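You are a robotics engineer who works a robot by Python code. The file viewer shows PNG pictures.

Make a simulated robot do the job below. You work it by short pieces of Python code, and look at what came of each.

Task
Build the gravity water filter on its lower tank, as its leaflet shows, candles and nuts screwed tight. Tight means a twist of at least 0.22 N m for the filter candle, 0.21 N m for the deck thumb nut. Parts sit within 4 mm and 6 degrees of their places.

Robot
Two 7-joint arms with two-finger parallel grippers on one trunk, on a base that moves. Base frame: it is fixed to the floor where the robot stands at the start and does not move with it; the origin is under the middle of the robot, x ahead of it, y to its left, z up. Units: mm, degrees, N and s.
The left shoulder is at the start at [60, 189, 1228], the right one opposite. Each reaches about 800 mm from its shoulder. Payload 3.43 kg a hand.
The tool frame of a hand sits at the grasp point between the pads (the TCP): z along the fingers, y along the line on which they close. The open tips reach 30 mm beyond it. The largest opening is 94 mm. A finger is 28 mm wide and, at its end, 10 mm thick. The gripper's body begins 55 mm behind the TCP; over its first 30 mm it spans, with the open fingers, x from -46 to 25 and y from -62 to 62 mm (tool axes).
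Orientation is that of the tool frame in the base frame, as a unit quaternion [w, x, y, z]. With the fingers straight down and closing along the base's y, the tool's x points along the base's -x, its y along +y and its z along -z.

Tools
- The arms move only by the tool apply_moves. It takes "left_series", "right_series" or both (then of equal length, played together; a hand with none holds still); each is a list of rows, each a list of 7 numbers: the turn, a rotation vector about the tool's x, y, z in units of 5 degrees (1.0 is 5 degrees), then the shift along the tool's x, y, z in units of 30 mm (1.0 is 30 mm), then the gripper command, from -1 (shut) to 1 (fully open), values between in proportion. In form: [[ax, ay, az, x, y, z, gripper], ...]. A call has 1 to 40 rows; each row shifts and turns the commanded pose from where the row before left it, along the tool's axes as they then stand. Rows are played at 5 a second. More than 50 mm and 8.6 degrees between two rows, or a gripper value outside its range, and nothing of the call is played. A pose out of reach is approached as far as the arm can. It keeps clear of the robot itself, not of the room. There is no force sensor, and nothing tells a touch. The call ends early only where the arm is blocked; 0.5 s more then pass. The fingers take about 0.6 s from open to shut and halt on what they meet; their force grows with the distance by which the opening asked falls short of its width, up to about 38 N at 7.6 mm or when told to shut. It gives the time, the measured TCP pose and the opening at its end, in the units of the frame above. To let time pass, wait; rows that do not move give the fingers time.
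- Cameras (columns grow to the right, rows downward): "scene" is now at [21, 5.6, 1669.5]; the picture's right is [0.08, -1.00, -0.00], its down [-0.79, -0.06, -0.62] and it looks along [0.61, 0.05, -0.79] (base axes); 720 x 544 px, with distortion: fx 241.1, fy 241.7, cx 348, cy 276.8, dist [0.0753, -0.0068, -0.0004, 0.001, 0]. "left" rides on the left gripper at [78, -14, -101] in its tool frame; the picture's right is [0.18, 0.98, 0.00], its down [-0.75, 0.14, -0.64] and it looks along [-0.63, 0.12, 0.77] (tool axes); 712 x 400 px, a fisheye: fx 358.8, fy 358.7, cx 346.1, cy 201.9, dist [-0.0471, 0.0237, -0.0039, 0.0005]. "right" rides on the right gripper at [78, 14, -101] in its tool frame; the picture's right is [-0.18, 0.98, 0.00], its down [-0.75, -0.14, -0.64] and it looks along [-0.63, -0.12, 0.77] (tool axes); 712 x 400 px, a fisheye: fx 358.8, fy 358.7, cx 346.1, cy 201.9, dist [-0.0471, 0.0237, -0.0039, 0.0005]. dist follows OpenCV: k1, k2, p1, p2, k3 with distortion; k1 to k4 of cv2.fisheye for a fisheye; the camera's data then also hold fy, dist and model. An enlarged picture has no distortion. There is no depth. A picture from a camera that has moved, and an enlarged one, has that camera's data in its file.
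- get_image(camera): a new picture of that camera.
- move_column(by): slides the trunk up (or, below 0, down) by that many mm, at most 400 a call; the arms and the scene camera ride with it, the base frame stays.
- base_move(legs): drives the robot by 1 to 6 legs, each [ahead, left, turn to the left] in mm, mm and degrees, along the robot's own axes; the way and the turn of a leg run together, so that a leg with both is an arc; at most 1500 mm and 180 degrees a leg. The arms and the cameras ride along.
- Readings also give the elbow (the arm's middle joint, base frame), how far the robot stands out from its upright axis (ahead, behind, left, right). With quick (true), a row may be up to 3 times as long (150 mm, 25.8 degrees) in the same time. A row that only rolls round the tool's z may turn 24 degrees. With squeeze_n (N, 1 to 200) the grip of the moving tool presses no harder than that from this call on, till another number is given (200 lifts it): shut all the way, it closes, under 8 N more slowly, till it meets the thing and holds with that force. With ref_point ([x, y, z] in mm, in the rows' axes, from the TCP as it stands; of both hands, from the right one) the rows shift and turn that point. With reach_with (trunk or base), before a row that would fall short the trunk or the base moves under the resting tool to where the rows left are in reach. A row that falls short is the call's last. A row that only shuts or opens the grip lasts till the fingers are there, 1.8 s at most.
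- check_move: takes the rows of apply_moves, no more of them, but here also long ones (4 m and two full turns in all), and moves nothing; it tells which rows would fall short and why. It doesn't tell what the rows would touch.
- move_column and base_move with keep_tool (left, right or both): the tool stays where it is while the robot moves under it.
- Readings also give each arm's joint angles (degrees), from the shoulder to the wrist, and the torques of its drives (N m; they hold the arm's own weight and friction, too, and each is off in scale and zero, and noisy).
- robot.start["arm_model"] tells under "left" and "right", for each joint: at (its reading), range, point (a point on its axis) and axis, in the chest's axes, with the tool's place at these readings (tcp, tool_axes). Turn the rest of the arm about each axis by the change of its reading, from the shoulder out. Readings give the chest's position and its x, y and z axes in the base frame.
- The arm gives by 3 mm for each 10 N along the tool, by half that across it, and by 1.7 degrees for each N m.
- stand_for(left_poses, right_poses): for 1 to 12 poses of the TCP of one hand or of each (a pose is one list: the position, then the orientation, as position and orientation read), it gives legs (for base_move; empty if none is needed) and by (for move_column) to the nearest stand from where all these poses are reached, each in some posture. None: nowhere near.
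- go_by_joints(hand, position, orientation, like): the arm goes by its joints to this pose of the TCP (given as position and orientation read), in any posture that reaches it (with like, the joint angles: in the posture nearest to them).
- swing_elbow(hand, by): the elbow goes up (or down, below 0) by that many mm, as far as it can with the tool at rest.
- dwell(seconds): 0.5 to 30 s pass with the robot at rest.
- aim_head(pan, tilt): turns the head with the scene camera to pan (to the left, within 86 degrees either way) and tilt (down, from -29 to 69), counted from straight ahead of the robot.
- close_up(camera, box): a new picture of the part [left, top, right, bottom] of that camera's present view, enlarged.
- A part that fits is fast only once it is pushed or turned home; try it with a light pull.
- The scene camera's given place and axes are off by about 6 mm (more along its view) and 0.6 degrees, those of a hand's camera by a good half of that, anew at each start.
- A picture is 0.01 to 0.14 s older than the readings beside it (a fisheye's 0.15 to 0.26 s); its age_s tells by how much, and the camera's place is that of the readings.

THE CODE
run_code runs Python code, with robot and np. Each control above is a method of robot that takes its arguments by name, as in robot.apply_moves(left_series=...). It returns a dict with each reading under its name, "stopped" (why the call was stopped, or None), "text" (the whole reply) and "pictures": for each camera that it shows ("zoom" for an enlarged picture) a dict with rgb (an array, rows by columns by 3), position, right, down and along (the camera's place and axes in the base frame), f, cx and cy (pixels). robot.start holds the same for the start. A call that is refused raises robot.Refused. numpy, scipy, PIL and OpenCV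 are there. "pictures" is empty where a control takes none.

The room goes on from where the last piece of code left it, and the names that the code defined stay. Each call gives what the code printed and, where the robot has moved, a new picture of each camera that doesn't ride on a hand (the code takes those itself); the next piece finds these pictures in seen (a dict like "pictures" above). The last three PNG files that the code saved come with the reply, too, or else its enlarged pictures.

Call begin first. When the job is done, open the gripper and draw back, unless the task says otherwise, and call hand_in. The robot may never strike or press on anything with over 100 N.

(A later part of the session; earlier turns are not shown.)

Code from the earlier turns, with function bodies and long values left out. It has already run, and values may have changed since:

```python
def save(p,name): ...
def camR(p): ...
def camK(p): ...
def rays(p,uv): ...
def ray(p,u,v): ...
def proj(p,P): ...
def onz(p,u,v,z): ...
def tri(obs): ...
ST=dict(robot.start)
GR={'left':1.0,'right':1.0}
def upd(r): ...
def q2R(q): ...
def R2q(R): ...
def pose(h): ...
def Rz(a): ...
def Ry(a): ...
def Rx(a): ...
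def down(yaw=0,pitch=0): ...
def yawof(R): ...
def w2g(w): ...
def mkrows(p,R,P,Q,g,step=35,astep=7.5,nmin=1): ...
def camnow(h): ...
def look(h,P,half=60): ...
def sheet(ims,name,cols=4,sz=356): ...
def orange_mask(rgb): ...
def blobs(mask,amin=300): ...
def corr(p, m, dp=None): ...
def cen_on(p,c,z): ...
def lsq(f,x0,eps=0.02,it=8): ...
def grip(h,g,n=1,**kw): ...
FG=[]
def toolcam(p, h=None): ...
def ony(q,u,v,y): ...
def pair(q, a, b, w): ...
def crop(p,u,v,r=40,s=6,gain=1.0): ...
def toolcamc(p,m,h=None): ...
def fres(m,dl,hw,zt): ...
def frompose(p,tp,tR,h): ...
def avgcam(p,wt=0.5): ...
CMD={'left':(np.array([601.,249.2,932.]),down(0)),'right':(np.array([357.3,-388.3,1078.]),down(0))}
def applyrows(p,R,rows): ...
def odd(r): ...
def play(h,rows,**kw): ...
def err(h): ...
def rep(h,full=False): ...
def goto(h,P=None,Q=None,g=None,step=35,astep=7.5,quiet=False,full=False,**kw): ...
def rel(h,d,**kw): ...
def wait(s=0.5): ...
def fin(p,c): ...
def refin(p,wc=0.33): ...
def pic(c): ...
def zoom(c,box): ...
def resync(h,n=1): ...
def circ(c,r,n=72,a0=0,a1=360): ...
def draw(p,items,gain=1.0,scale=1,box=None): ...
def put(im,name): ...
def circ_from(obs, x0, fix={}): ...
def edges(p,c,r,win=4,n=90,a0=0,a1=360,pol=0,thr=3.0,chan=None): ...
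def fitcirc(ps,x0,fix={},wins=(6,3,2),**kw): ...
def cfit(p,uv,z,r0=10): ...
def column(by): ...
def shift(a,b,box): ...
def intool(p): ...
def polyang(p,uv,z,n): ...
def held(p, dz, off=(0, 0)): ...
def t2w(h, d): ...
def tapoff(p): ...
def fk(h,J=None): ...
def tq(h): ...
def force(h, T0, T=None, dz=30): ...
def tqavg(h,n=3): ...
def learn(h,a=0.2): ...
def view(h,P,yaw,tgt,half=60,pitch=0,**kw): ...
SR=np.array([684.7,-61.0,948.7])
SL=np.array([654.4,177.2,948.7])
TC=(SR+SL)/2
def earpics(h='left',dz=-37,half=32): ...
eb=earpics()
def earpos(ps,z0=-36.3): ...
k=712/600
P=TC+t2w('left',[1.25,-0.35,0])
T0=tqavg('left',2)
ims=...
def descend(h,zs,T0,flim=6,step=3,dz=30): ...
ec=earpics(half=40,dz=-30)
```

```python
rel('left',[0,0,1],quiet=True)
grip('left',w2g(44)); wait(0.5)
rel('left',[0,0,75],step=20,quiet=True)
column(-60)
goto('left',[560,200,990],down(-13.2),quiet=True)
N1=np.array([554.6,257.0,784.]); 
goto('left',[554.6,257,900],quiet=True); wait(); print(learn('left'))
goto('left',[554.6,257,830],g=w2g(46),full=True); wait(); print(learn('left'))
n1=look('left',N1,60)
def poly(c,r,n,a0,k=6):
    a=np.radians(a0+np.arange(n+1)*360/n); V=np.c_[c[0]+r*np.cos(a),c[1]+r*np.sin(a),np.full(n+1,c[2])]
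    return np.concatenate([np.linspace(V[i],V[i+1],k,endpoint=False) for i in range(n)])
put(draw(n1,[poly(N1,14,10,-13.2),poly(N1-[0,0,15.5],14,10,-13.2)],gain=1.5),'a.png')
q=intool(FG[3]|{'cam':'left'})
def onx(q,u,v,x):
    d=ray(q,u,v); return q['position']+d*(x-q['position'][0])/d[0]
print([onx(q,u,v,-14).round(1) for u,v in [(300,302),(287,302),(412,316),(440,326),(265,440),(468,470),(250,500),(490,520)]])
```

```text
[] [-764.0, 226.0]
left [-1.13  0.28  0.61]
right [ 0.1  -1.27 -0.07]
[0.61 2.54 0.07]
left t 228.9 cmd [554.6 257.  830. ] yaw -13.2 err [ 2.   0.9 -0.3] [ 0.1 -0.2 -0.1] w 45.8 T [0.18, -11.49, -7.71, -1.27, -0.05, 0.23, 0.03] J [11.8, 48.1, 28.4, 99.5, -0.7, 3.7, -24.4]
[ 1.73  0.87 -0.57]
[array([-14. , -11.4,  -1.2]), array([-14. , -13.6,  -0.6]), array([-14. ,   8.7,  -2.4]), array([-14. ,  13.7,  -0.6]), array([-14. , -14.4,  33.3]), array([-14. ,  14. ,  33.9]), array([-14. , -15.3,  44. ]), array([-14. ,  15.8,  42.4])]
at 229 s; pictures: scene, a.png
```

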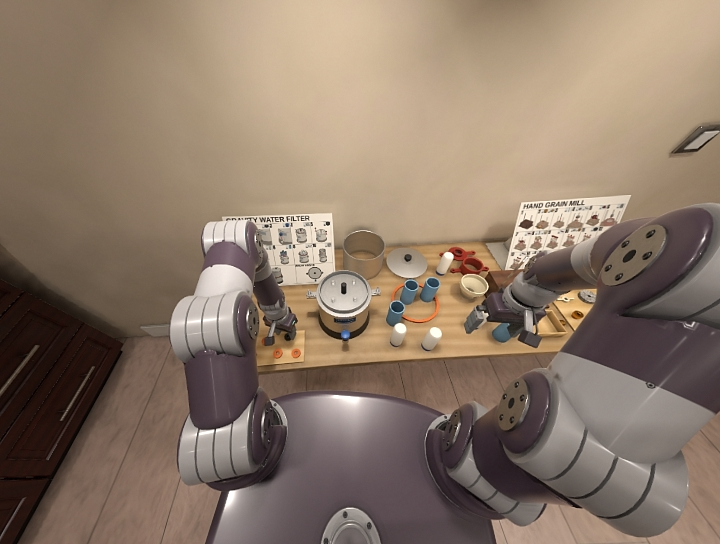

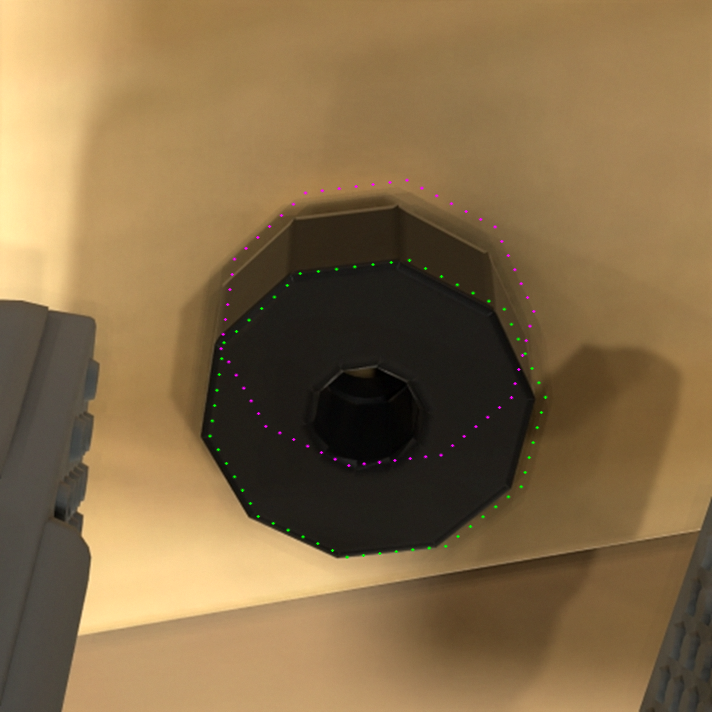

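```python
nv=[(293,274),(401,262),(494,311),(534,399),(513,487),(440,547),(337,557),(249,516),(202,436),(217,344)]
x,a0=polyang(intool(n1),nv,784-CMD['left'][0][2],10); print(x,a0)
d=t2w('left',[x[0],x[1],0])
goto('left',CMD['left'][0]*[1,1,0]+d+[0,0,803.5],step=10); wait()
a=zoom('left',[270,80,430,240])
grip('left',-1,squeeze_n=25); wait(0.5); rep('left')
rel('left',[0,0,40],step=12,quiet=True); wait()
b=zoom('left',[270,80,430,240])
sheet([draw(intool(p),[poly([0,0,-19.5],14,10,0)],gain=1.6) for p in (a,b)],'a.png',2,712)
```

```text
[ -0.68  -1.64 -45.89  13.96] -0.08452486990071022
left t 230.5 cmd [553.9 255.7 803.5] yaw -13.2 err [ 0.9  0.2 -0.2] [ 0.1 -0.1 -0.1] w 45.8 T [0.64, -12.93, -7.0, -0.8, -0.01, 0.08, 0.04]
left t 232.4 cmd [553.9 255.7 803.5] yaw -13.2 err [ 1.2 -0.3  0. ] [0.1 0.2 0. ] w 26.4 T [0.46, -12.41, -7.37, -0.87, 0.0, 0.06, -0.02]
at 234 s; pictures: scene, a.png
```

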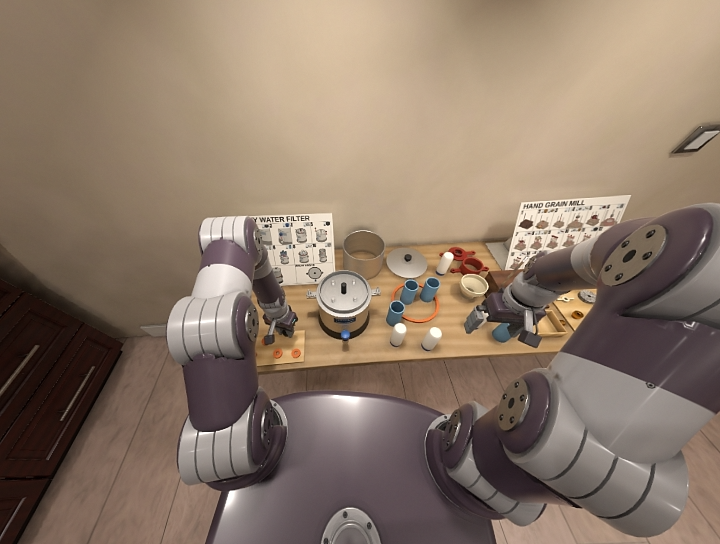

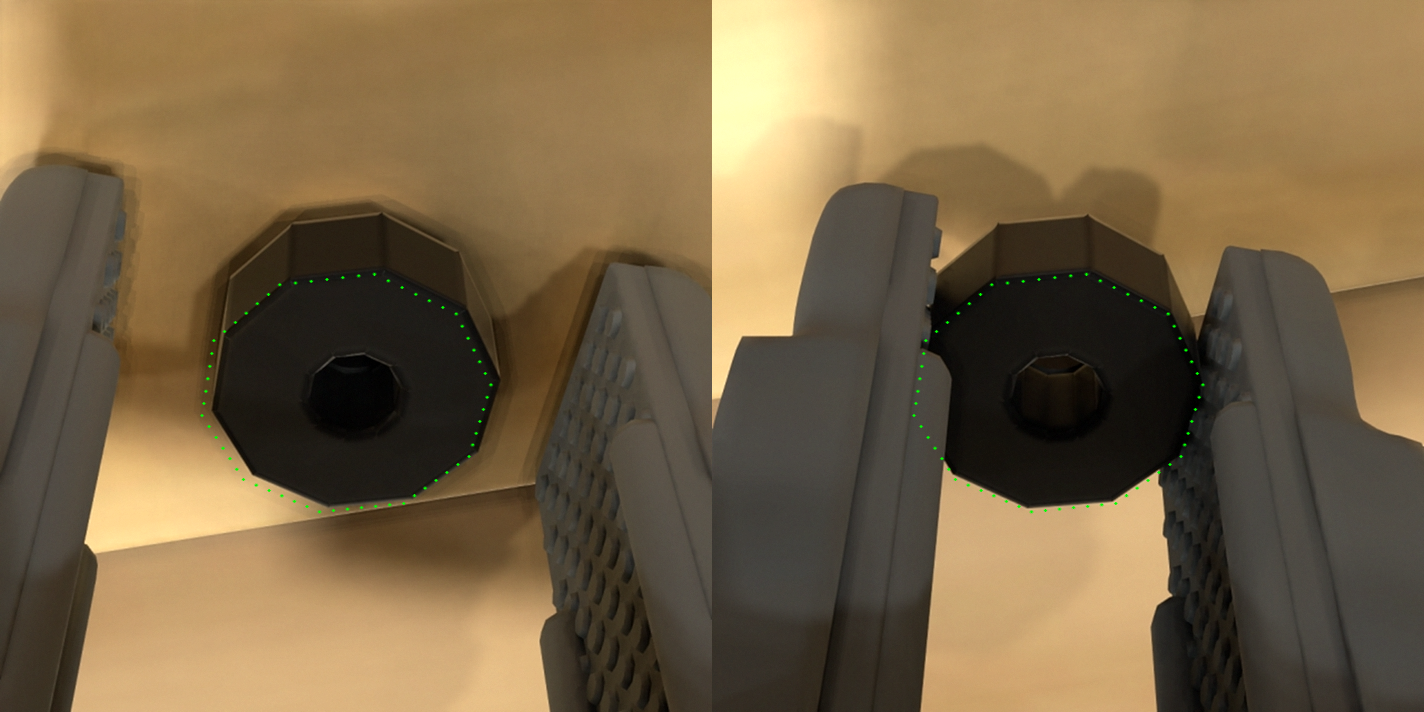

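```python
SL=np.array([654.4,177.2,948.5]); SR=np.array([684.7,-61.0,948.5])
goto('left',[560,250,1010],quiet=True); 
goto('left',[654.4,177.2,1010],down(7),quiet=True); wait(); print(learn('left'))
goto('left',[654.4,177.2,1003],full=True); wait(); print(learn('left'))
BOX3=[250,40,430,220]
s1=zoom('left',BOX3)
def roll(h,deg,g=None,per=22,**kw):
    # deg>0: counter-clockwise seen from above (hand down)
    if g is not None: GR[h]=g
    n=int(np.ceil(abs(deg)/per)); return play(h,[[0,0,-deg/n/5,0,0,0,GR[h]]]*n,**kw)
roll('left',151); wait(); rep('left',True)
s2=zoom('left',BOX3)
sheet([draw(p,[circ(SL,2.8),circ(SL-[0,0,22.8],11),circ([*TC[:2],926],97,360),circ([*TC[:2],945],85,360)],gain=1.3) for p in (s1,s2)],'a.png',2,712)
```

```text
[-2.22 -1.51  0.39]
left t 238.1 cmd [ 654.4  177.2 1003. ] yaw 7.0 err [-1.1 -0.6  0.2] [ 0.  -0.2 -0.1] w 26.4 T [-0.03, -12.28, -8.89, -3.73, -0.04, 0.06, 0.05] J [-1.7, 34.6, 14.1, 94.0, -0.1, 37.0, 8.5]
[-1.49 -0.75 -0.31]
left t 241.0 cmd [ 654.1  177.1 1002.9] yaw 158.0 err [1.1 0.2 1.3] [-0.  -0.  -0.3] w 26.4 T [0.39, -12.46, -9.82, -3.88, 0.05, 0.01, 0.0] J [-1.6, 34.1, 15.5, 92.5, 0.1, 37.8, 159.0]
at 241 s; pictures: scene, a.png
```

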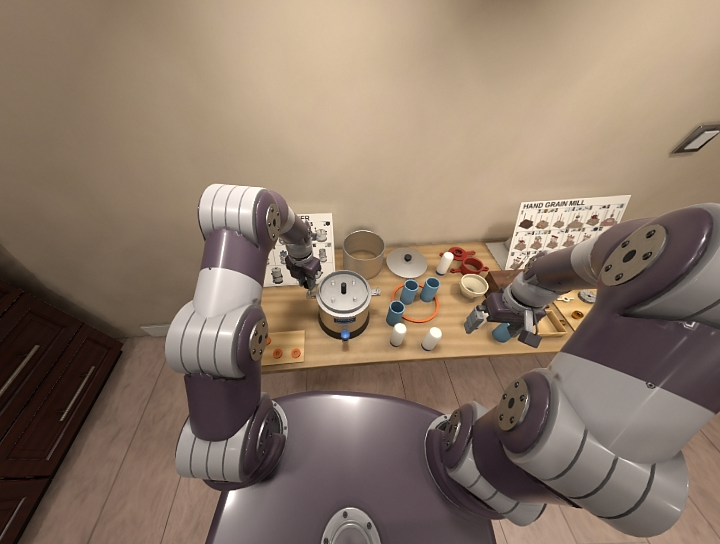

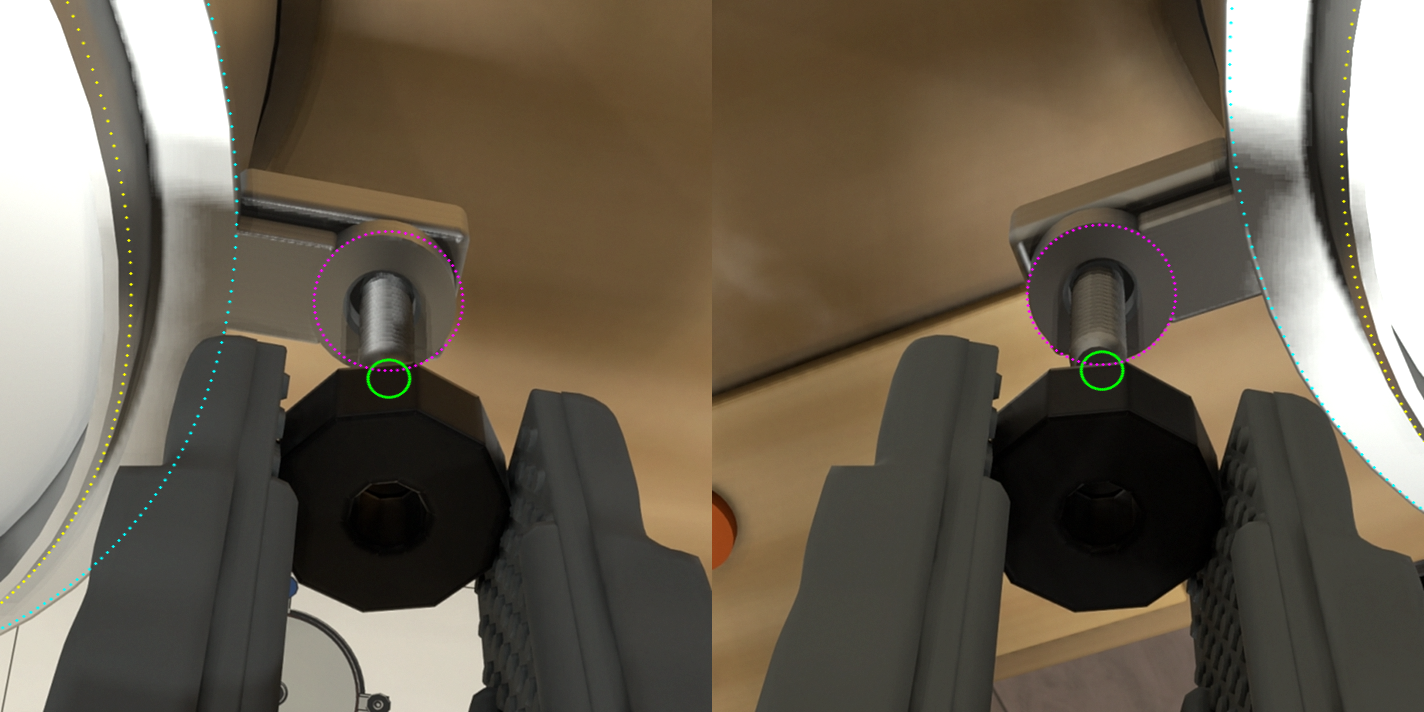

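```python
goto('left',[653.9,177.1,988],step=6); T0=tqavg('left',3); print(T0)
a=zoom('left',BOX3)
descend('left',[984,982,980,978,976,974,972,970,968,966,964],T0,flim=4)
b=zoom('left',BOX3)
sheet([draw(p,[circ(SL-[0,0,22.8],11),circ([*p['eP'][:2],925.7],11)],gain=1.5) for p in (a,b)],'a.png',2,712)
```

```text
left t 242.0 cmd [653.9 177.1 988. ] yaw 158.0 err [-0.3  0.7  1.2] [-0.  -0.  -0.4] w 26.4 T [0.56, -12.84, -10.0, -3.89, 0.07, 0.08, -0.04]
[  0.51 -12.51  -9.72  -3.7   -0.03   0.11   0.  ]
z 984.0 F [ 0.1 -0.2  0.3] T7 0.00 err [ 0.8 -0.1  1.4] [-0.  -0.  -0.4] w 26.4
z 982.0 F [-0.1 -0.1 -0.4] T7 -0.01 err [0.2 0.1 0.8] [-0.  -0.  -0.4] w 26.4
z 980.0 F [-0.4  0.4 -0.5] T7 0.02 err [ 0.6 -0.   0.7] [-0.1  0.  -0.4] w 26.4
z 978.0 F [-2.1  1.2  0.2] T7 0.02 err [0.  0.8 1.3] [-0.1 -0.1 -0.4] w 26.4
z 976.0 F [-1.8  1.5 -2.3] T7 0.03 err [1.4 0.3 1.3] [-0.2 -0.2 -0.4] w 26.4
z 974.0 F [-2.1  1.1 -1.9] T7 0.02 err [0.5 0.3 1.4] [-0.2 -0.2 -0.4] w 26.4
z 972.0 F [-2.8  1.  -1.8] T7 0.02 err [1.2 1.2 1.4] [-0.2 -0.2 -0.4] w 26.4
z 970.0 F [-2.7  1.1 -1.8] T7 -0.00 err [ 0.2 -0.3  1.2] [-0.2 -0.2 -0.4] w 26.4
z 968.0 F [-2.9  1.  -1.7] T7 -0.03 err [-0.3  1.5  1.2] [-0.2 -0.2 -0.4] w 26.4
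z 966.0 F [-3.8  1.5 -0.2] T7 0.00 err [0.7 0.8 0.5] [-0.2 -0.3 -0.4] w 26.4
z 964.0 F [-3.   0.9 -4.5] T7 -0.03 err [0.7 0.8 2.4] [-0.1 -0.2 -0.4] w 26.4
at 256 s; pictures: scene, a.png
```

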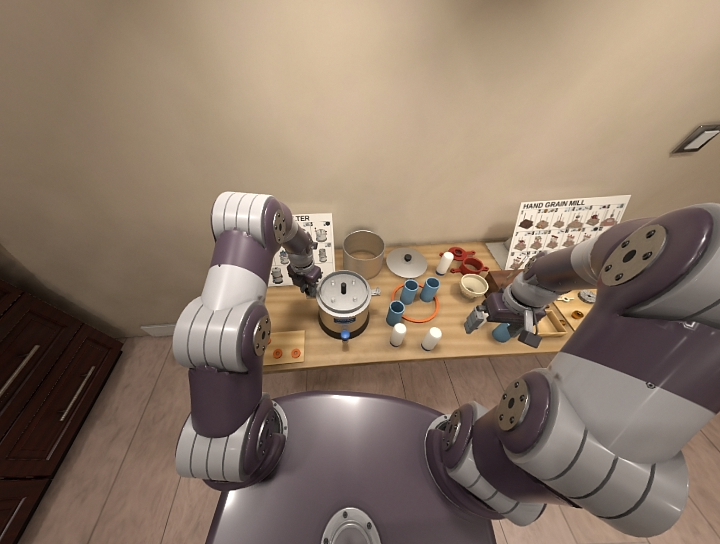

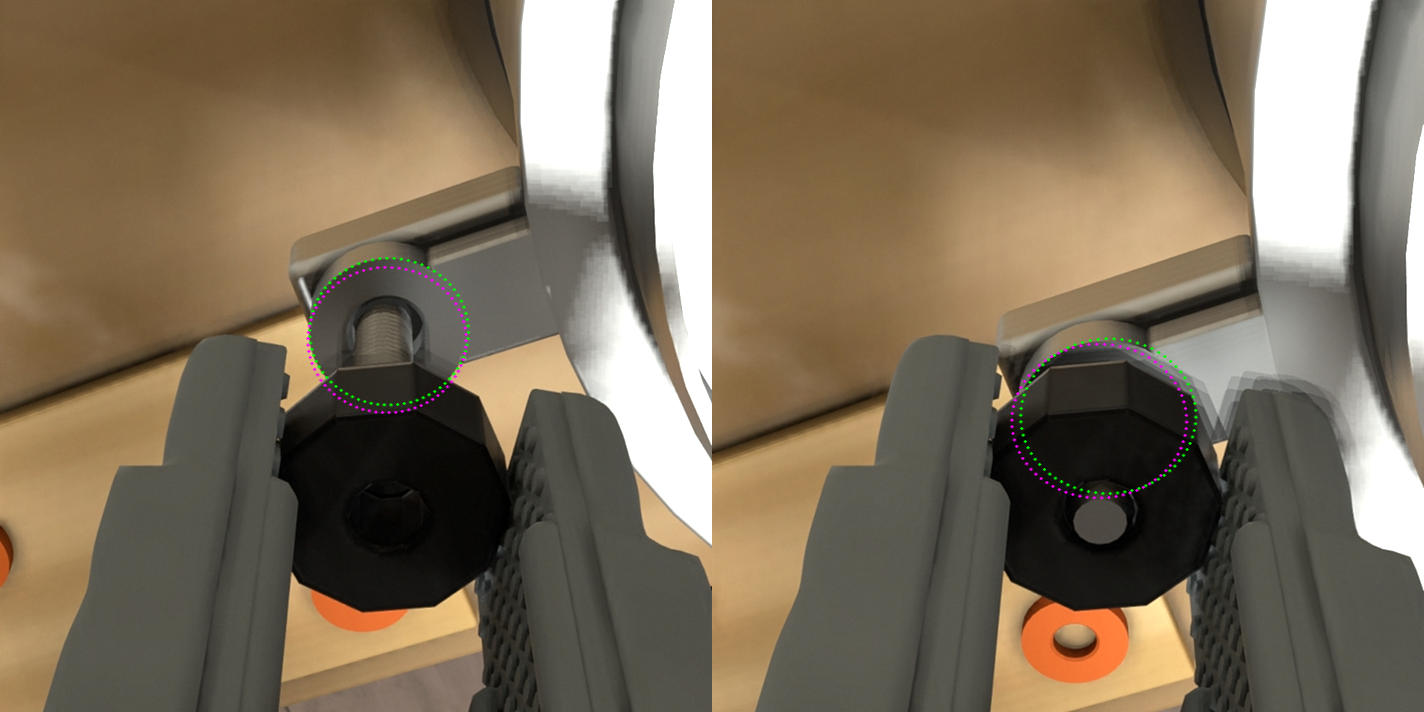

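```python
rel('left',[0.7,-0.2,-0.5],quiet=True)
def stat(h,T0,n=1,dz=30):
    T=(tq(h)+n*tqavg(h,n))/(n+1); F=force(h,T0,T,dz); e,a=err(h)
    print('J7 %.0f'%ST[h+'_joint angles'][6],'z %.1f'%pose(h)[0][2],'F',F.round(1),'T7 %.2f'%(T-T0)[6],'err',e.round(1),a.round(1),'w',ST[h+'_gripper_width'])
    return F,(T-T0)[6],a[2]
stat('left',T0)
for i in range(8):
    r=roll('left',-40,per=14); F,t7,lag=stat('left',T0)
    if abs(t7)>0.2 or r['bad']: break
b=zoom('left',BOX3); put(draw(b,[],gain=1.5),'a.png')
```

```text
J7 159 z 966.4 F [-0.9  1.  -4.9] T7 -0.00 err [0.1 1.  2.9] [-0.1 -0.2 -0.4] w 26.4
J7 119 z 966.3 F [-0.8  1.  -5. ] T7 -0.04 err [0.1 1.1 2.8] [-0.2 -0.   0.3] w 26.4
J7 79 z 966.2 F [-1.7 -1.6 -7. ] T7 0.02 err [0.2 1.1 2.7] [-0.3 -0.1  0. ] w 26.4
J7 39 z 966.0 F [-1.5 -1.7 -6.4] T7 -0.01 err [0.1 1.  2.5] [-0.1 -0.2  0.1] w 26.4
J7 -1 z 965.5 F [-1.5 -1.9 -7. ] T7 -0.06 err [-0.4  0.2  2. ] [-0.2 -0.   0.1] w 26.4
J7 -41 z 965.4 F [-0.8 -0.8 -4.3] T7 -0.02 err [-0.3  0.2  1.9] [-0.2  0.2  0.1] w 26.4
J7 -81 z 965.2 F [-0.7 -1.1 -3.5] T7 -0.02 err [-0.2  0.2  1.7] [-0.   0.3 -0.1] w 26.4
J7 -121 z 965.1 F [ 0.1  1.7 -3.5] T7 -0.02 err [-0.3  0.2  1.6] [-0.1  0.2  0. ] w 26.4
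J7 -160 z 964.7 F [-0.1  1.2 -2.5] T7 0.04 err [-0.3  1.8  1.2] [-0.   0.3 -0. ] w 26.4
at 268 s; pictures: scene, a.png
```

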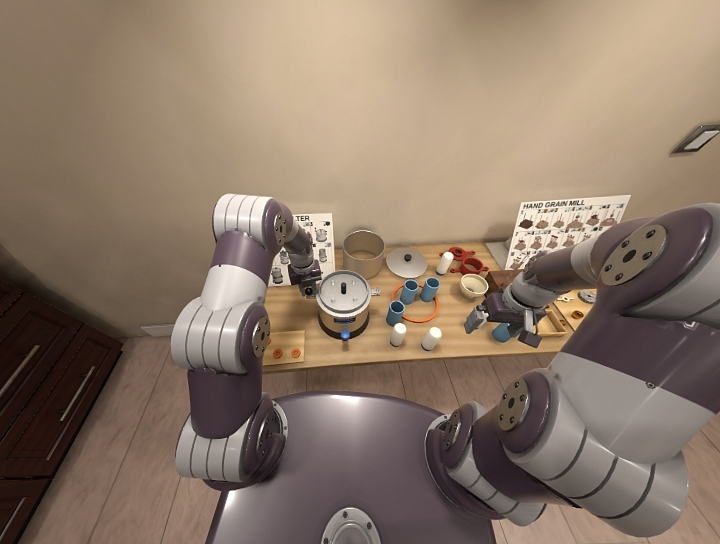

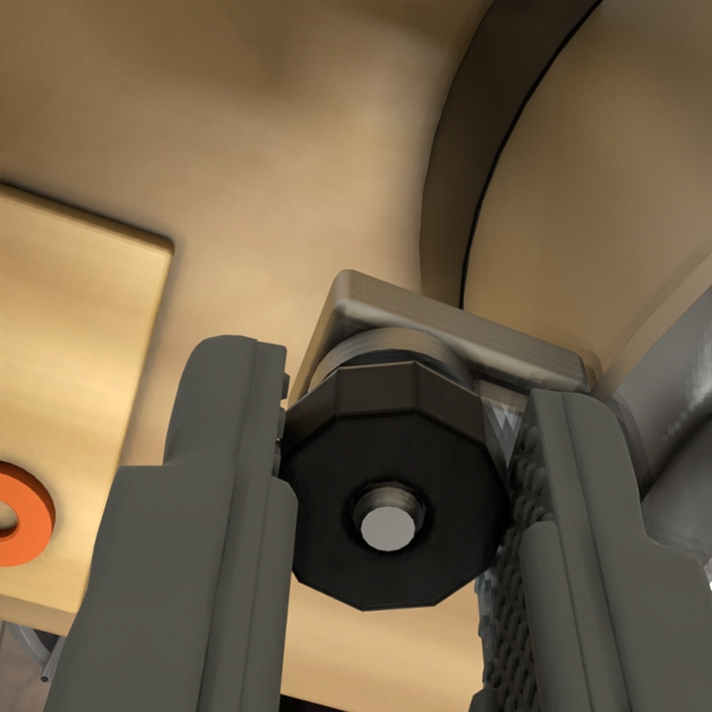

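```python
def regrip(h,back,wopen,sq,dz=0):
    grip(h,w2g(wopen)); 
    roll(h,back); wait(0.5)
    if dz: rel(h,[0,0,dz],quiet=True)
    T=tqavg(h,3)
    grip(h,-1,squeeze_n=sq); wait(0.5)
    return T
def turn(h,T0,total,inc=30,lim=0.13,pitch=2.0,dz=30):
    done=0
    while done<total-1e-6:
        d=min(inc,total-done); n=int(np.ceil(d/8))
        r=play(h,[[0,0,d/n/5,0,0,pitch*d/n/360/30,GR[h]]]*n); done+=d
        F,t7,lag=stat(h,T0,dz=dz)
        if abs(t7)>lim or r['bad']: return done,True
    return done,False
T0=regrip('left',324,36,14,dz=0.8); rep('left',True)
print(turn('left',T0,324,inc=36))
b=zoom('left',BOX3); put(draw(b,[],gain=1.5),'a.png')
```

```text
left t 277.1 cmd [654.6 176.9 964.3] yaw 162.0 err [0.3 1.2 0.7] [0.  0.2 0.1] w 27.2 T [-0.08, -12.9, -9.92, -3.81, 0.23, 0.2, 0.0] J [-1.6, 35.7, 23.0, 87.4, 0.0, 33.8, 163.5]
J7 127 z 965.0 F [ 2.3 -1.2  3.6] T7 0.00 err [0.8 1.7 0.9] [-0.2  0.2 -0.2] w 27.2
J7 92 z 964.3 F [ 0.3 -1.1  3.8] T7 -0.02 err [0.3 2.  0.4] [ 0.1  0.2 -0.1] w 27.2
J7 56 z 964.2 F [-2.8 -0.6  3.6] T7 0.01 err [0.7 1.8 0.5] [-0.1 -0.1  0. ] w 27.2
J7 20 z 964.4 F [-2.5 -1.1  3.5] T7 -0.04 err [1.  0.8 0.9] [ 0.  -0.1 -0. ] w 27.2
J7 -17 z 964.3 F [-2.8  1.9  4.7] T7 -0.04 err [1.  0.4 1. ] [-0.3 -0.2 -0.2] w 27.2
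J7 -53 z 962.4 F [-0.2  2.8  3.2] T7 0.04 err [ 0.1 -0.1 -0.7] [-0.1 -0.  -0.2] w 27.2
J7 -89 z 962.3 F [-0.1  4.5  3.4] T7 -0.04 err [-0.3 -0.1 -0.6] [-0.4  0.2  0.2] w 27.2
J7 -125 z 963.3 F [0.3 1.6 4. ] T7 0.02 err [-0.6 -1.6  0.6] [-0.3  0.2  0.1] w 27.2
J7 -161 z 963.2 F [0.3 2.  3.8] T7 -0.05 err [-0.8 -1.2  0.7] [-0.2 -0.1 -0. ] w 27.2
(324, False)
at 294 s; pictures: scene, a.png
```

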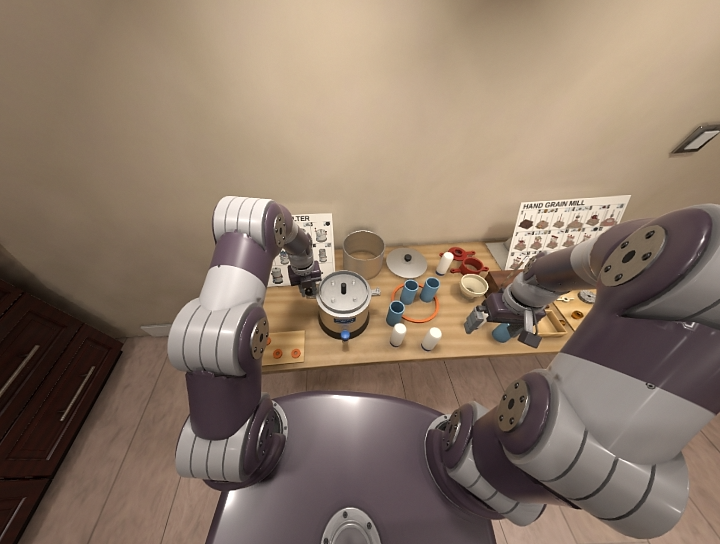

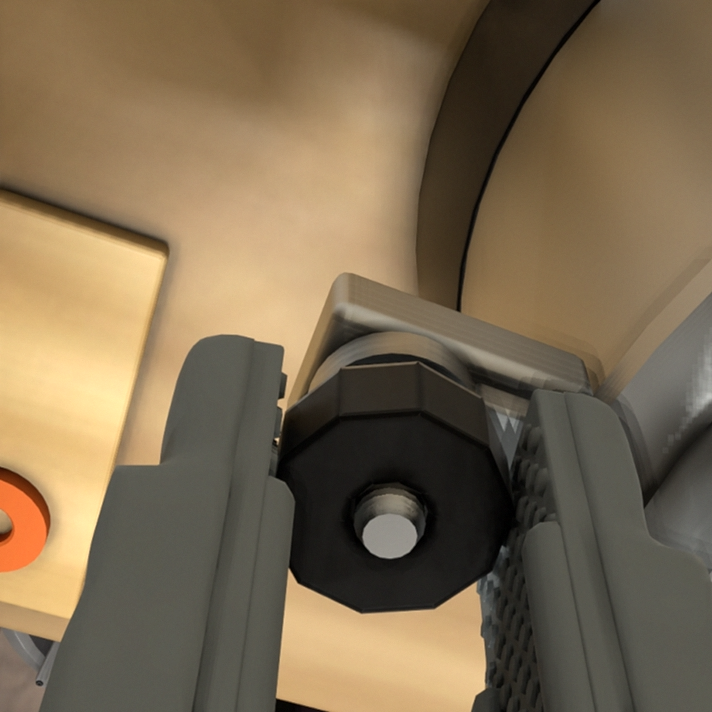

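```python
T0=regrip('left',324,36,14,dz=0); rel('left',[0,0,-0.8],quiet=True)
print(turn('left',T0,324,inc=18,pitch=1.7))
b=zoom('left',BOX3); put(draw(b,[],gain=1.5),'a.png')
```

```text
J7 145 z 964.9 F [-0.2 -1.1 -2.2] T7 -0.02 err [0.7 0.5 3.3] [-0.1  0.2 -0.1] w 27.4
J7 127 z 964.9 F [-0.3 -1.4 -2.5] T7 0.01 err [0.8 0.6 3.4] [ 0.   0.2 -0.1] w 27.4
J7 110 z 964.8 F [-0.1 -1.2 -2.8] T7 -0.00 err [0.8 0.6 3.4] [0.2 0.1 0. ] w 27.4
J7 91 z 964.7 F [-0.3 -1.3 -2.1] T7 0.04 err [0.9 0.6 3.3] [-0.2  0.1 -0.1] w 27.4
J7 73 z 964.7 F [-0.5 -1.1 -2.7] T7 -0.00 err [0.9 0.6 3.4] [-0.   0.1  0.1] w 27.4
J7 56 z 964.6 F [ 0.  -1.7 -0.2] T7 0.01 err [1.  0.6 3.4] [-0.   0.1  0. ] w 27.4
J7 37 z 964.6 F [-0.1 -1.8 -2.2] T7 0.02 err [1.1 0.5 3.5] [-0.   0.1 -0.1] w 27.4
J7 19 z 964.5 F [-0.1 -1.5  0.6] T7 -0.03 err [1.1 0.4 3.5] [-0.   0.1  0.1] w 27.4
J7 1 z 964.4 F [-0.  -1.4  1.5] T7 0.04 err [1.2 0.4 3.5] [-0.1  0.1 -0.2] w 27.4
J7 -16 z 963.8 F [-0.2 -1.5  1. ] T7 0.00 err [0.6 1.3 2.9] [-0.1  0.2  0.1] w 27.4
J7 -34 z 963.7 F [-0.1 -1.3  1. ] T7 0.01 err [0.6 1.1 2.9] [-0.1  0.2 -0.1] w 27.4
J7 -52 z 963.6 F [-0.4 -1.4  1.4] T7 0.00 err [0.5 1.  2.9] [0.  0.2 0.3] w 27.4
J7 -71 z 963.6 F [ 0.1 -1.1  0.9] T7 0.01 err [0.4 1.1 3. ] [-0.1  0.3  0. ] w 27.4
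J7 -89 z 963.5 F [ 0.4 -0.8  0.7] T7 0.02 err [0.3 1.  3. ] [ 0.1  0.2 -0.3] w 27.4
J7 -106 z 963.6 F [-0.1 -0.8  6.8] T7 -0.02 err [0.2 1.  3.2] [-0.   0.1  0.1] w 27.4
J7 -125 z 963.5 F [0.3 1.9 6.9] T7 0.05 err [0.2 1.2 3.2] [-0.3  0.2 -0.1] w 27.4
J7 -143 z 963.4 F [ 0.4 -1.6  4.1] T7 0.01 err [0.4 0.5 3.1] [-0.1  0.1  0.1] w 27.4
J7 -161 z 963.4 F [ 0.1 -0.7  6.2] T7 -0.00 err [0.3 0.6 3.2] [-0.2 -0.1 -0.1] w 27.4
(324, False)
at 329 s; pictures: scene, a.png
```

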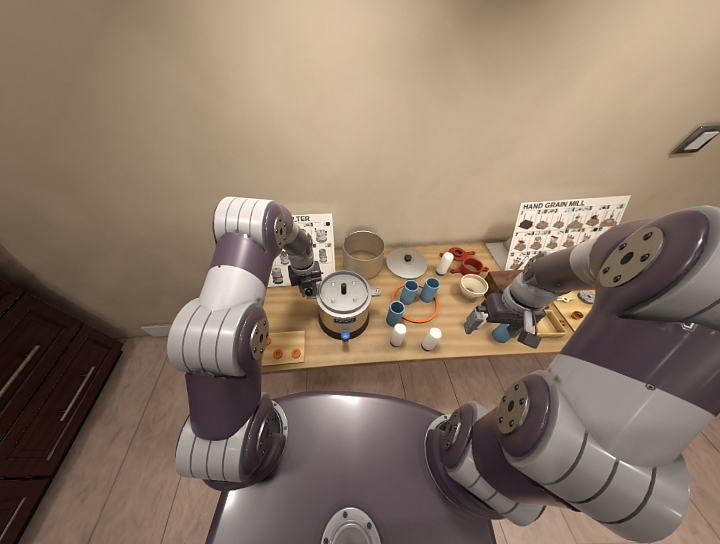

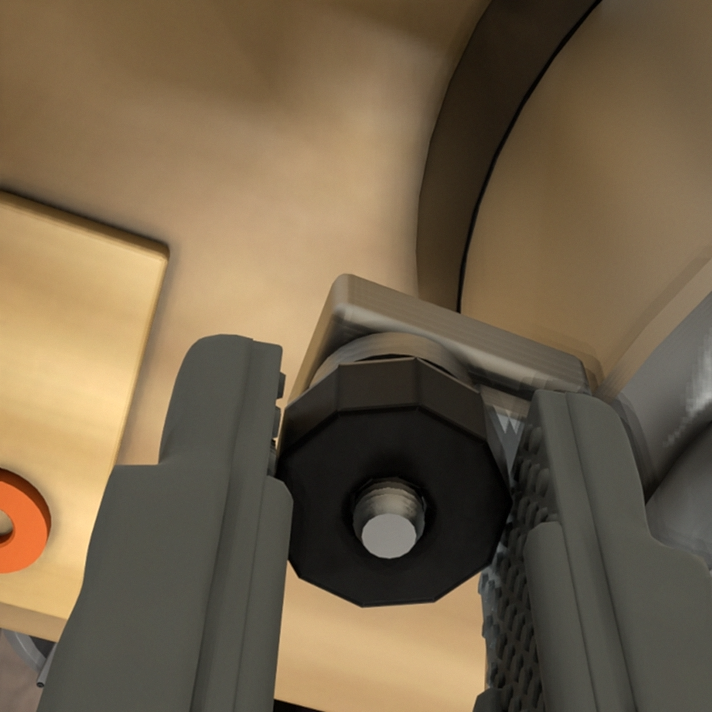

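```python
def regrip(h,back,wopen,sq,z=None,xy=None):
    grip(h,w2g(wopen)); 
    roll(h,back); wait(0.5); e=learn(h,0.6)
    P=CMD[h][0].copy()
    if z is not None: P[2]=z
    if xy is not None: P[:2]=xy
    goto(h,P,down(yawof(CMD[h][1])),quiet=True)
    T=tqavg(h,3); print('regrip e',e.round(1),'at',pose(h)[0])
    grip(h,-1,squeeze_n=sq); wait(0.5)
    return T
T0=regrip('left',324,36,14,z=962.0,xy=[654.8,177.4])
print(turn('left',T0,324,inc=18,pitch=1.3))
b=zoom('left',BOX3); put(draw(b,[],gain=1.5),'a.png')
```

```text
regrip e [-0.9  1.   3.3] at [655.2 176.3 963.8]
J7 146 z 963.9 F [-0.  -1.3  0.7] T7 -0.03 err [-0.2 -0.3  2. ] [ 0.2  0.2 -0.1] w 27.3
J7 127 z 963.9 F [-0.  -0.8  6.5] T7 -0.02 err [-0.2 -0.3  2. ] [-0.2  0.2  0.1] w 27.3
J7 110 z 963.9 F [ 2.4 -1.1  6.4] T7 -0.09 err [-0.3 -0.6  2.1] [ 0.2  0.3 -0.2] w 27.3
J7 92 z 964.2 F [ 2.6 -0.5  6.5] T7 0.03 err [-0.4 -0.7  2.5] [ 0.1  0.2 -0.1] w 27.3
J7 73 z 962.5 F [ 3.1 -0.8  3.7] T7 -0.02 err [1.1 0.4 0.8] [-0.2  0.3 -0.3] w 27.3
J7 55 z 962.7 F [ 3.  -0.9  6.4] T7 -0.01 err [1.  0.5 1.1] [-0.   0.5 -0.3] w 27.3
J7 37 z 962.8 F [ 3.2 -0.7  4.5] T7 -0.01 err [0.8 0.6 1.3] [ 0.1  0.1 -0.4] w 27.2
J7 19 z 962.9 F [ 3.1 -0.6  4.9] T7 0.00 err [0.9 0.9 1.4] [-0.1  0.5 -0.2] w 27.2
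J7 1 z 964.1 F [ 3.4 -0.3  4.2] T7 -0.01 err [ 0.4 -0.1  2.7] [-0.2  0.3  0.1] w 27.2
J7 -16 z 964.2 F [ 3.3 -3.4  3.4] T7 0.00 err [ 0.7 -0.2  2.8] [ 0.1  0.3 -0.4] w 26.8
J7 -34 z 965.1 F [ 0.8 -0.9  3.5] T7 -0.06 err [ 1.4 -0.7  3.8] [0.  0.  0.1] w 26.6
J7 -53 z 965.1 F [0.7 2.2 3.3] T7 -0.03 err [ 1.3 -0.8  3.9] [ 0.   0.3 -0.2] w 26.6
J7 -70 z 965.0 F [0.1 1.5 4. ] T7 -0.01 err [ 1.1 -1.   3.8] [0.2 0.1 0.1] w 26.6
J7 -89 z 965.0 F [1.9 2.7 4. ] T7 -0.05 err [ 0.9 -0.8  3.9] [-0.2  0.4 -0.1] w 26.6
J7 -107 z 964.6 F [ 3.2 -0.1  2.9] T7 -0.04 err [ 0.5 -1.5  3.6] [-0.3  0.4 -0.1] w 26.6
J7 -124 z 964.5 F [ 2.7 -0.8  3.9] T7 -0.03 err [ 0.3 -1.5  3.5] [-0.   0.3  0.1] w 26.6
J7 -143 z 964.6 F [ 4.8 -0.5  2.7] T7 -0.08 err [ 0.2 -1.3  3.7] [-0.3  0.4 -0. ] w 26.6
J7 -160 z 964.5 F [ 3.3 -2.6  0.8] T7 -0.03 err [ 0.  -1.2  3.7] [ 0.2  0.1 -0.2] w 26.6
(324, False)
at 367 s; pictures: scene, a.png
```

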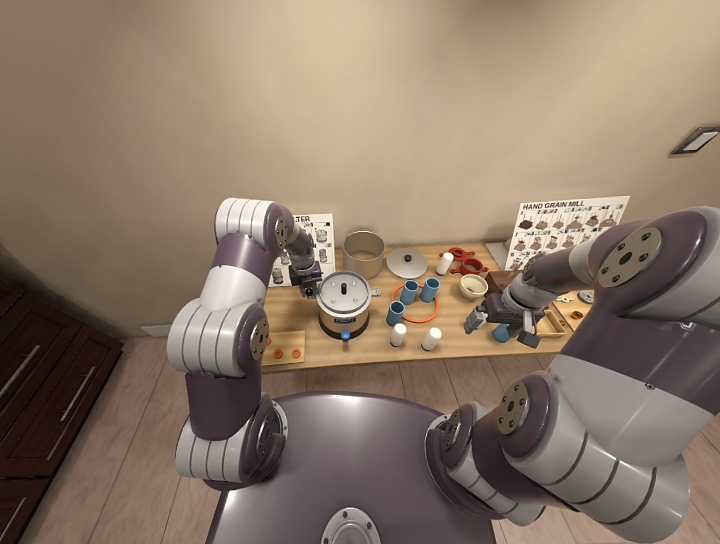

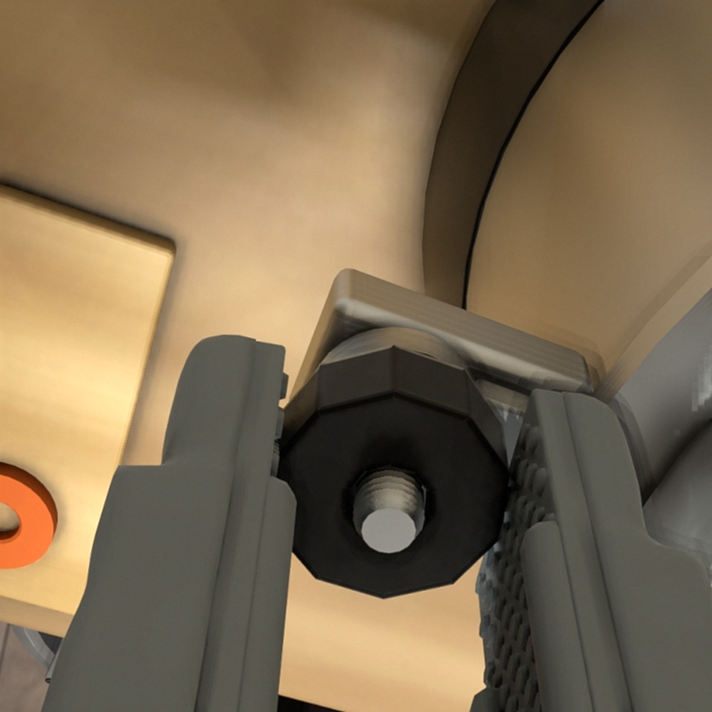

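```python
grip('left',w2g(36)); r=wait(0.5); print(r['text'])
a=zoom('left',BOX3)
roll('left',324); wait(0.5); print(learn('left',0.8)); rep('left',True)
b=zoom('left',BOX3)
sheet([draw(p,[],gain=1.8) for p in (a,b)],'a.png',2,712)
```

```text
t: 368.7
left_position: [655.7, 176.9, 963.6]
left_orientation: [0.002, 0.988, 0.154, -0.003]
left_gripper_width: 35.7
left_joint angles: [-1.5, 35.0, 26.0, 84.7, 0.5, 34.4, -161.3]
left_joint torques: [0.7, -13.02, -9.76, -3.61, 0.0, 0.12, 0.04]
left_elbow: [473.1, 183.2, 1375.5]
right_position: [498.2, -327.1, 1080.4]
right_orientation: [0.0, -0.002, 1.0, -0.001]
right_gripper_width: 93.9
right_joint angles: [27.5, 1.8, 25.8, 114.8, 0.1, 37.5, -27.6]
right_joint torques: [-0.45, -10.46, -11.22, -5.31, -0.09, 0.04, 0.01]
right_elbow: [322.5, -238.0, 1480.1]
trunk travel left (down, up): [-769.0, 221.0]
robot x, y, heading: [168.1, 2.2, 0.1]
stands out: [586.0, 241.0, 256.0, 391.0]
chest position: [169.3, -0.5, 1196.4]
chest axes: [[1.0, 0.0016, -0.0015], [-0.0016, 1.0, 0.0004], [0.0015, -0.0004, 1.0]]
head pan, tilt: [4.3, 51.9]
[ 0.06 -0.43  3.86]
left t 372.6 cmd [654.8 177.1 963.9] yaw 161.9 err [ 1.  -0.6  0.7] [ 0.  -0.  -0.1] w 35.7 T [0.56, -12.46, -9.8, -3.74, 0.02, 0.07, -0.03] J [-1.5, 34.1, 27.1, 84.5, 0.3, 34.1, 163.1]
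at 373 s; pictures: scene, a.png
```

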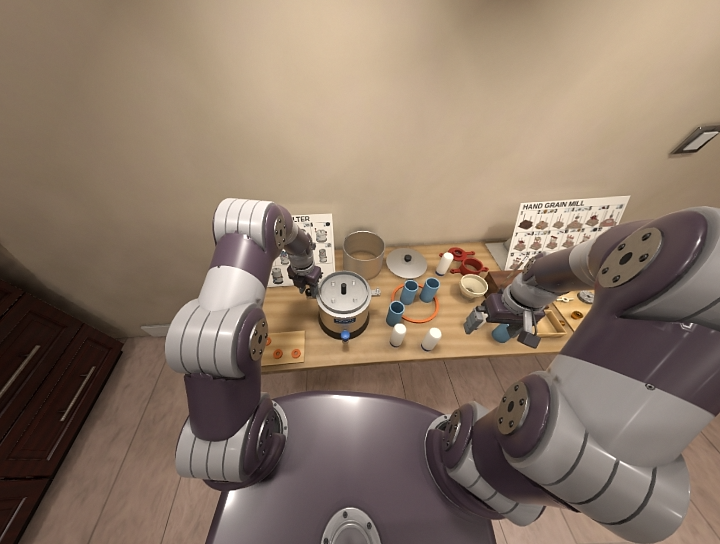

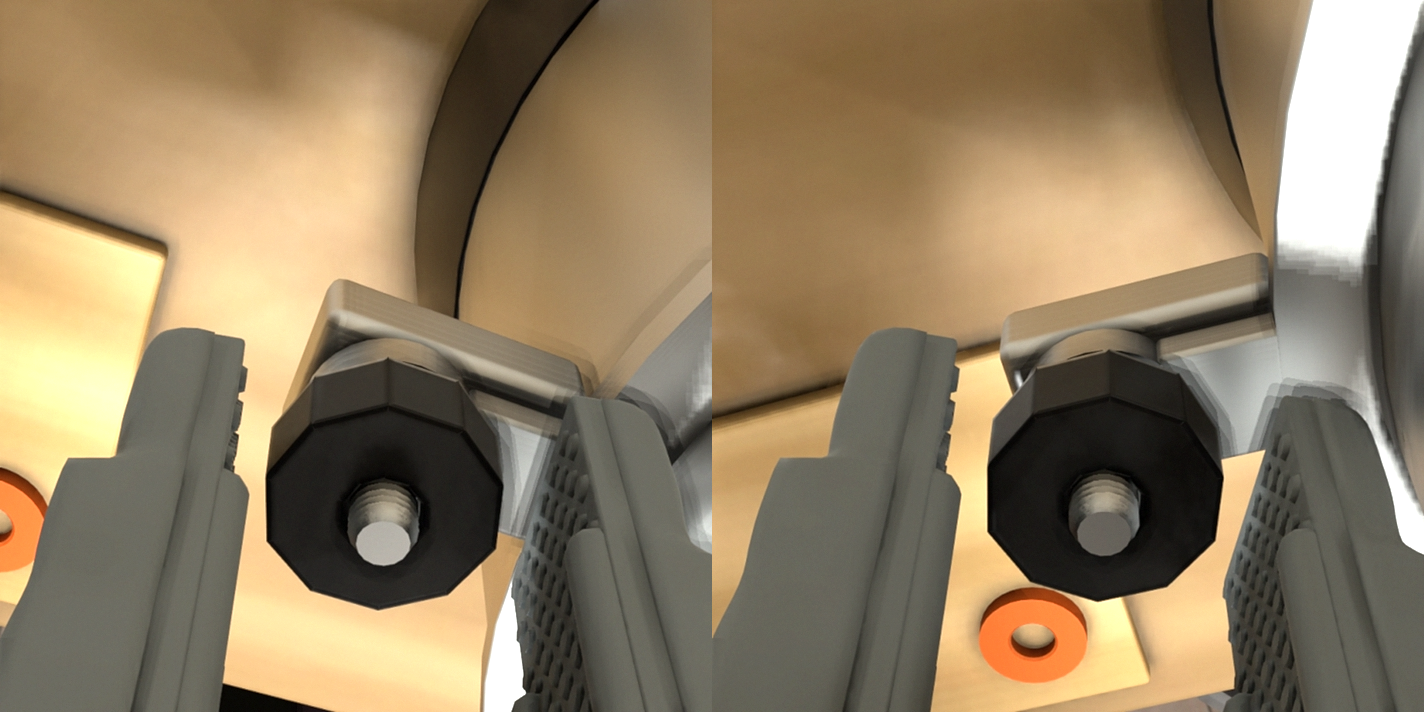

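```python
def nutheight(p,verts,tip):
    q=intool(p); zt=948.4-p['eP'][2]
    S=onz(q,*tip,zt); best=None
    for z in np.arange(zt-12,zt,0.1):
        c=cfit(q,verts,z); d=np.hypot(*(c[:2]-S[:2]))
        if best is None or d<best[0]: best=(d,zt-z,c)
    return best,S
print(nutheight(a,[(387,406),(465,431),(502,487),(496,548),(447,596),(379,610),(311,591),(266,541),(267,474),(311,424)],(383,542)))
print(nutheight(b,np.array([(1110,396),(1186,421),(1222,478),(1216,539),(1168,587),(1100,601),(1032,582),(988,532),(988,465),(1034,414)])-[712,0],(1103-712,534)))
P=CMD['left'][0].copy(); P[2]=960.0; goto('left',P); T0=tqavg('left',4); print(T0,pose('left')[0])
grip('left',-1,squeeze_n=24); wait(0.5)
c0=zoom('left',BOX3)
def turn(h,T0,total,inc=30,lim=0.13,dz=30,n=1):
    done=0
    while done<total-1e-6:
        d=min(inc,total-done); r=roll(h,-d,per=9); done+=d
        F,t7,lag=stat(h,T0,n,dz=dz)
        if abs(t7)>lim or r['bad']: return done,True
    return done,False
print(turn('left',T0,144,inc=12))
c1=zoom('left',BOX3)
sheet([draw(p,[],gain=1.8) for p in (c0,c1)],'a.png',2,712)
```

```text
((np.float64(0.03743908163095284), np.float64(5.399999999999906), array([ -0.  ,  -0.55, -20.37,  13.93])), array([ -0.02,  -0.52, -14.97]))
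((np.float64(0.10564529479911253), np.float64(5.6999999999999105), array([ -0.55,   0.39, -21.74,  13.96])), array([ -0.5 ,   0.29, -16.04]))
left t 373.2 cmd [654.8 177.1 960. ] yaw 161.9 err [-0.   0.3 -0.5] [ 0.  -0.  -0.1] w 35.7 T [0.91, -12.88, -9.84, -3.42, 0.08, 0.04, -0.06]
[  0.3  -12.71  -9.67  -3.4    0.     0.08  -0.01] [654.7 177.4 959.6]
J7 151 z 959.8 F [ 2.1  2.3 -2.2] T7 0.03 err [-0.  -0.2 -0.2] [0.1 0.1 0.1] w 26.7
J7 140 z 959.7 F [ 0.1 -1.2 -1.8] T7 -0.03 err [ 0.1 -0.2 -0.3] [0.1 0.3 0.1] w 26.5
J7 127 z 959.7 F [1.5 1.3 1.5] T7 -0.07 err [ 0.2 -0.1 -0.3] [-0.   0.3  0. ] w 26.5
J7 115 z 959.6 F [ 2.7 -1.1 -1.4] T7 -0.05 err [ 0.2 -0.2 -0.4] [ 0.2  0.3 -0.1] w 26.5
J7 104 z 959.6 F [ 1.3 -0.7 -0.7] T7 0.03 err [ 0.2 -0.2 -0.4] [0.2 0.2 0. ] w 26.5
J7 92 z 959.6 F [ 0.3 -1.1  0.3] T7 -0.02 err [ 0.2 -0.2 -0.4] [0.4 0.3 0.2] w 26.5
J7 80 z 959.5 F [-0.6 -1.2  1.5] T7 0.02 err [ 0.2 -0.2 -0.5] [0.3 0.3 0.1] w 26.5
J7 68 z 959.5 F [-0.1  1.2 -1.9] T7 0.01 err [ 0.3 -0.2 -0.5] [0.1 0.3 0.1] w 26.5
J7 56 z 959.4 F [-0.3 -1.3 -0.2] T7 0.02 err [ 0.3 -0.2 -0.6] [ 0.3  0.2 -0. ] w 26.5
J7 44 z 959.4 F [ 0.2 -1.3 -2.3] T7 0.00 err [ 0.3 -0.2 -0.6] [0.3 0.4 0.1] w 26.5
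J7 32 z 960.3 F [-0.2 -1.2  0.5] T7 0.02 err [0.4 0.4 0.3] [0.2 0.3 0.1] w 26.5
J7 20 z 960.2 F [-0.6 -0.8  1.4] T7 -0.05 err [0.5 0.4 0.2] [0.3 0.4 0.2] w 26.5
(144, False)
at 391 s; pictures: scene, a.png
```

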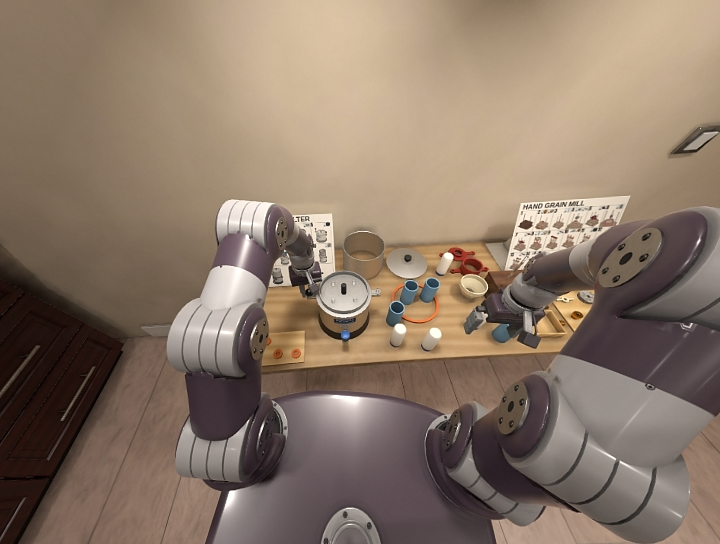

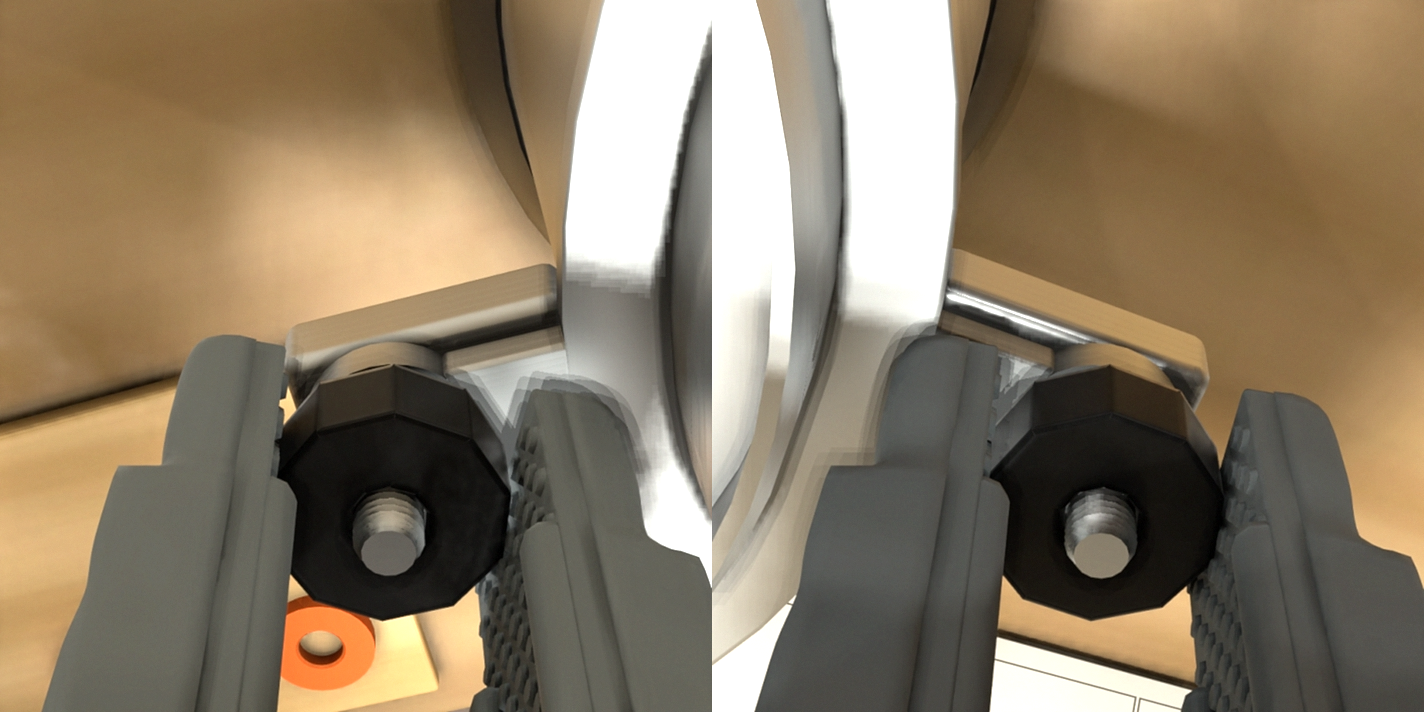

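```python
d,hit=turn('left',T0,180,inc=12)
if not hit:
    T0=regrip('left',324,36,24,z=959.5,xy=[654.8,177.3]); c0=zoom('left',BOX3)
    d,hit=turn('left',T0,324,inc=12)
print(d,hit)
c1=zoom('left',BOX3)
sheet([draw(p,[],gain=1.8) for p in (c0,c1)],'a.png',2,712)
```

```text
J7 8 z 960.2 F [-0.1  0.2  0.7] T7 0.02 err [0.5 0.3 0.2] [0.5 0.3 0.1] w 26.5
J7 -4 z 960.2 F [-0.  -1.   1.1] T7 -0.14 err [0.4 0.3 0.2] [0.3 0.3 0.3] w 26.3
24 True
at 394 s; pictures: scene, a.png
```

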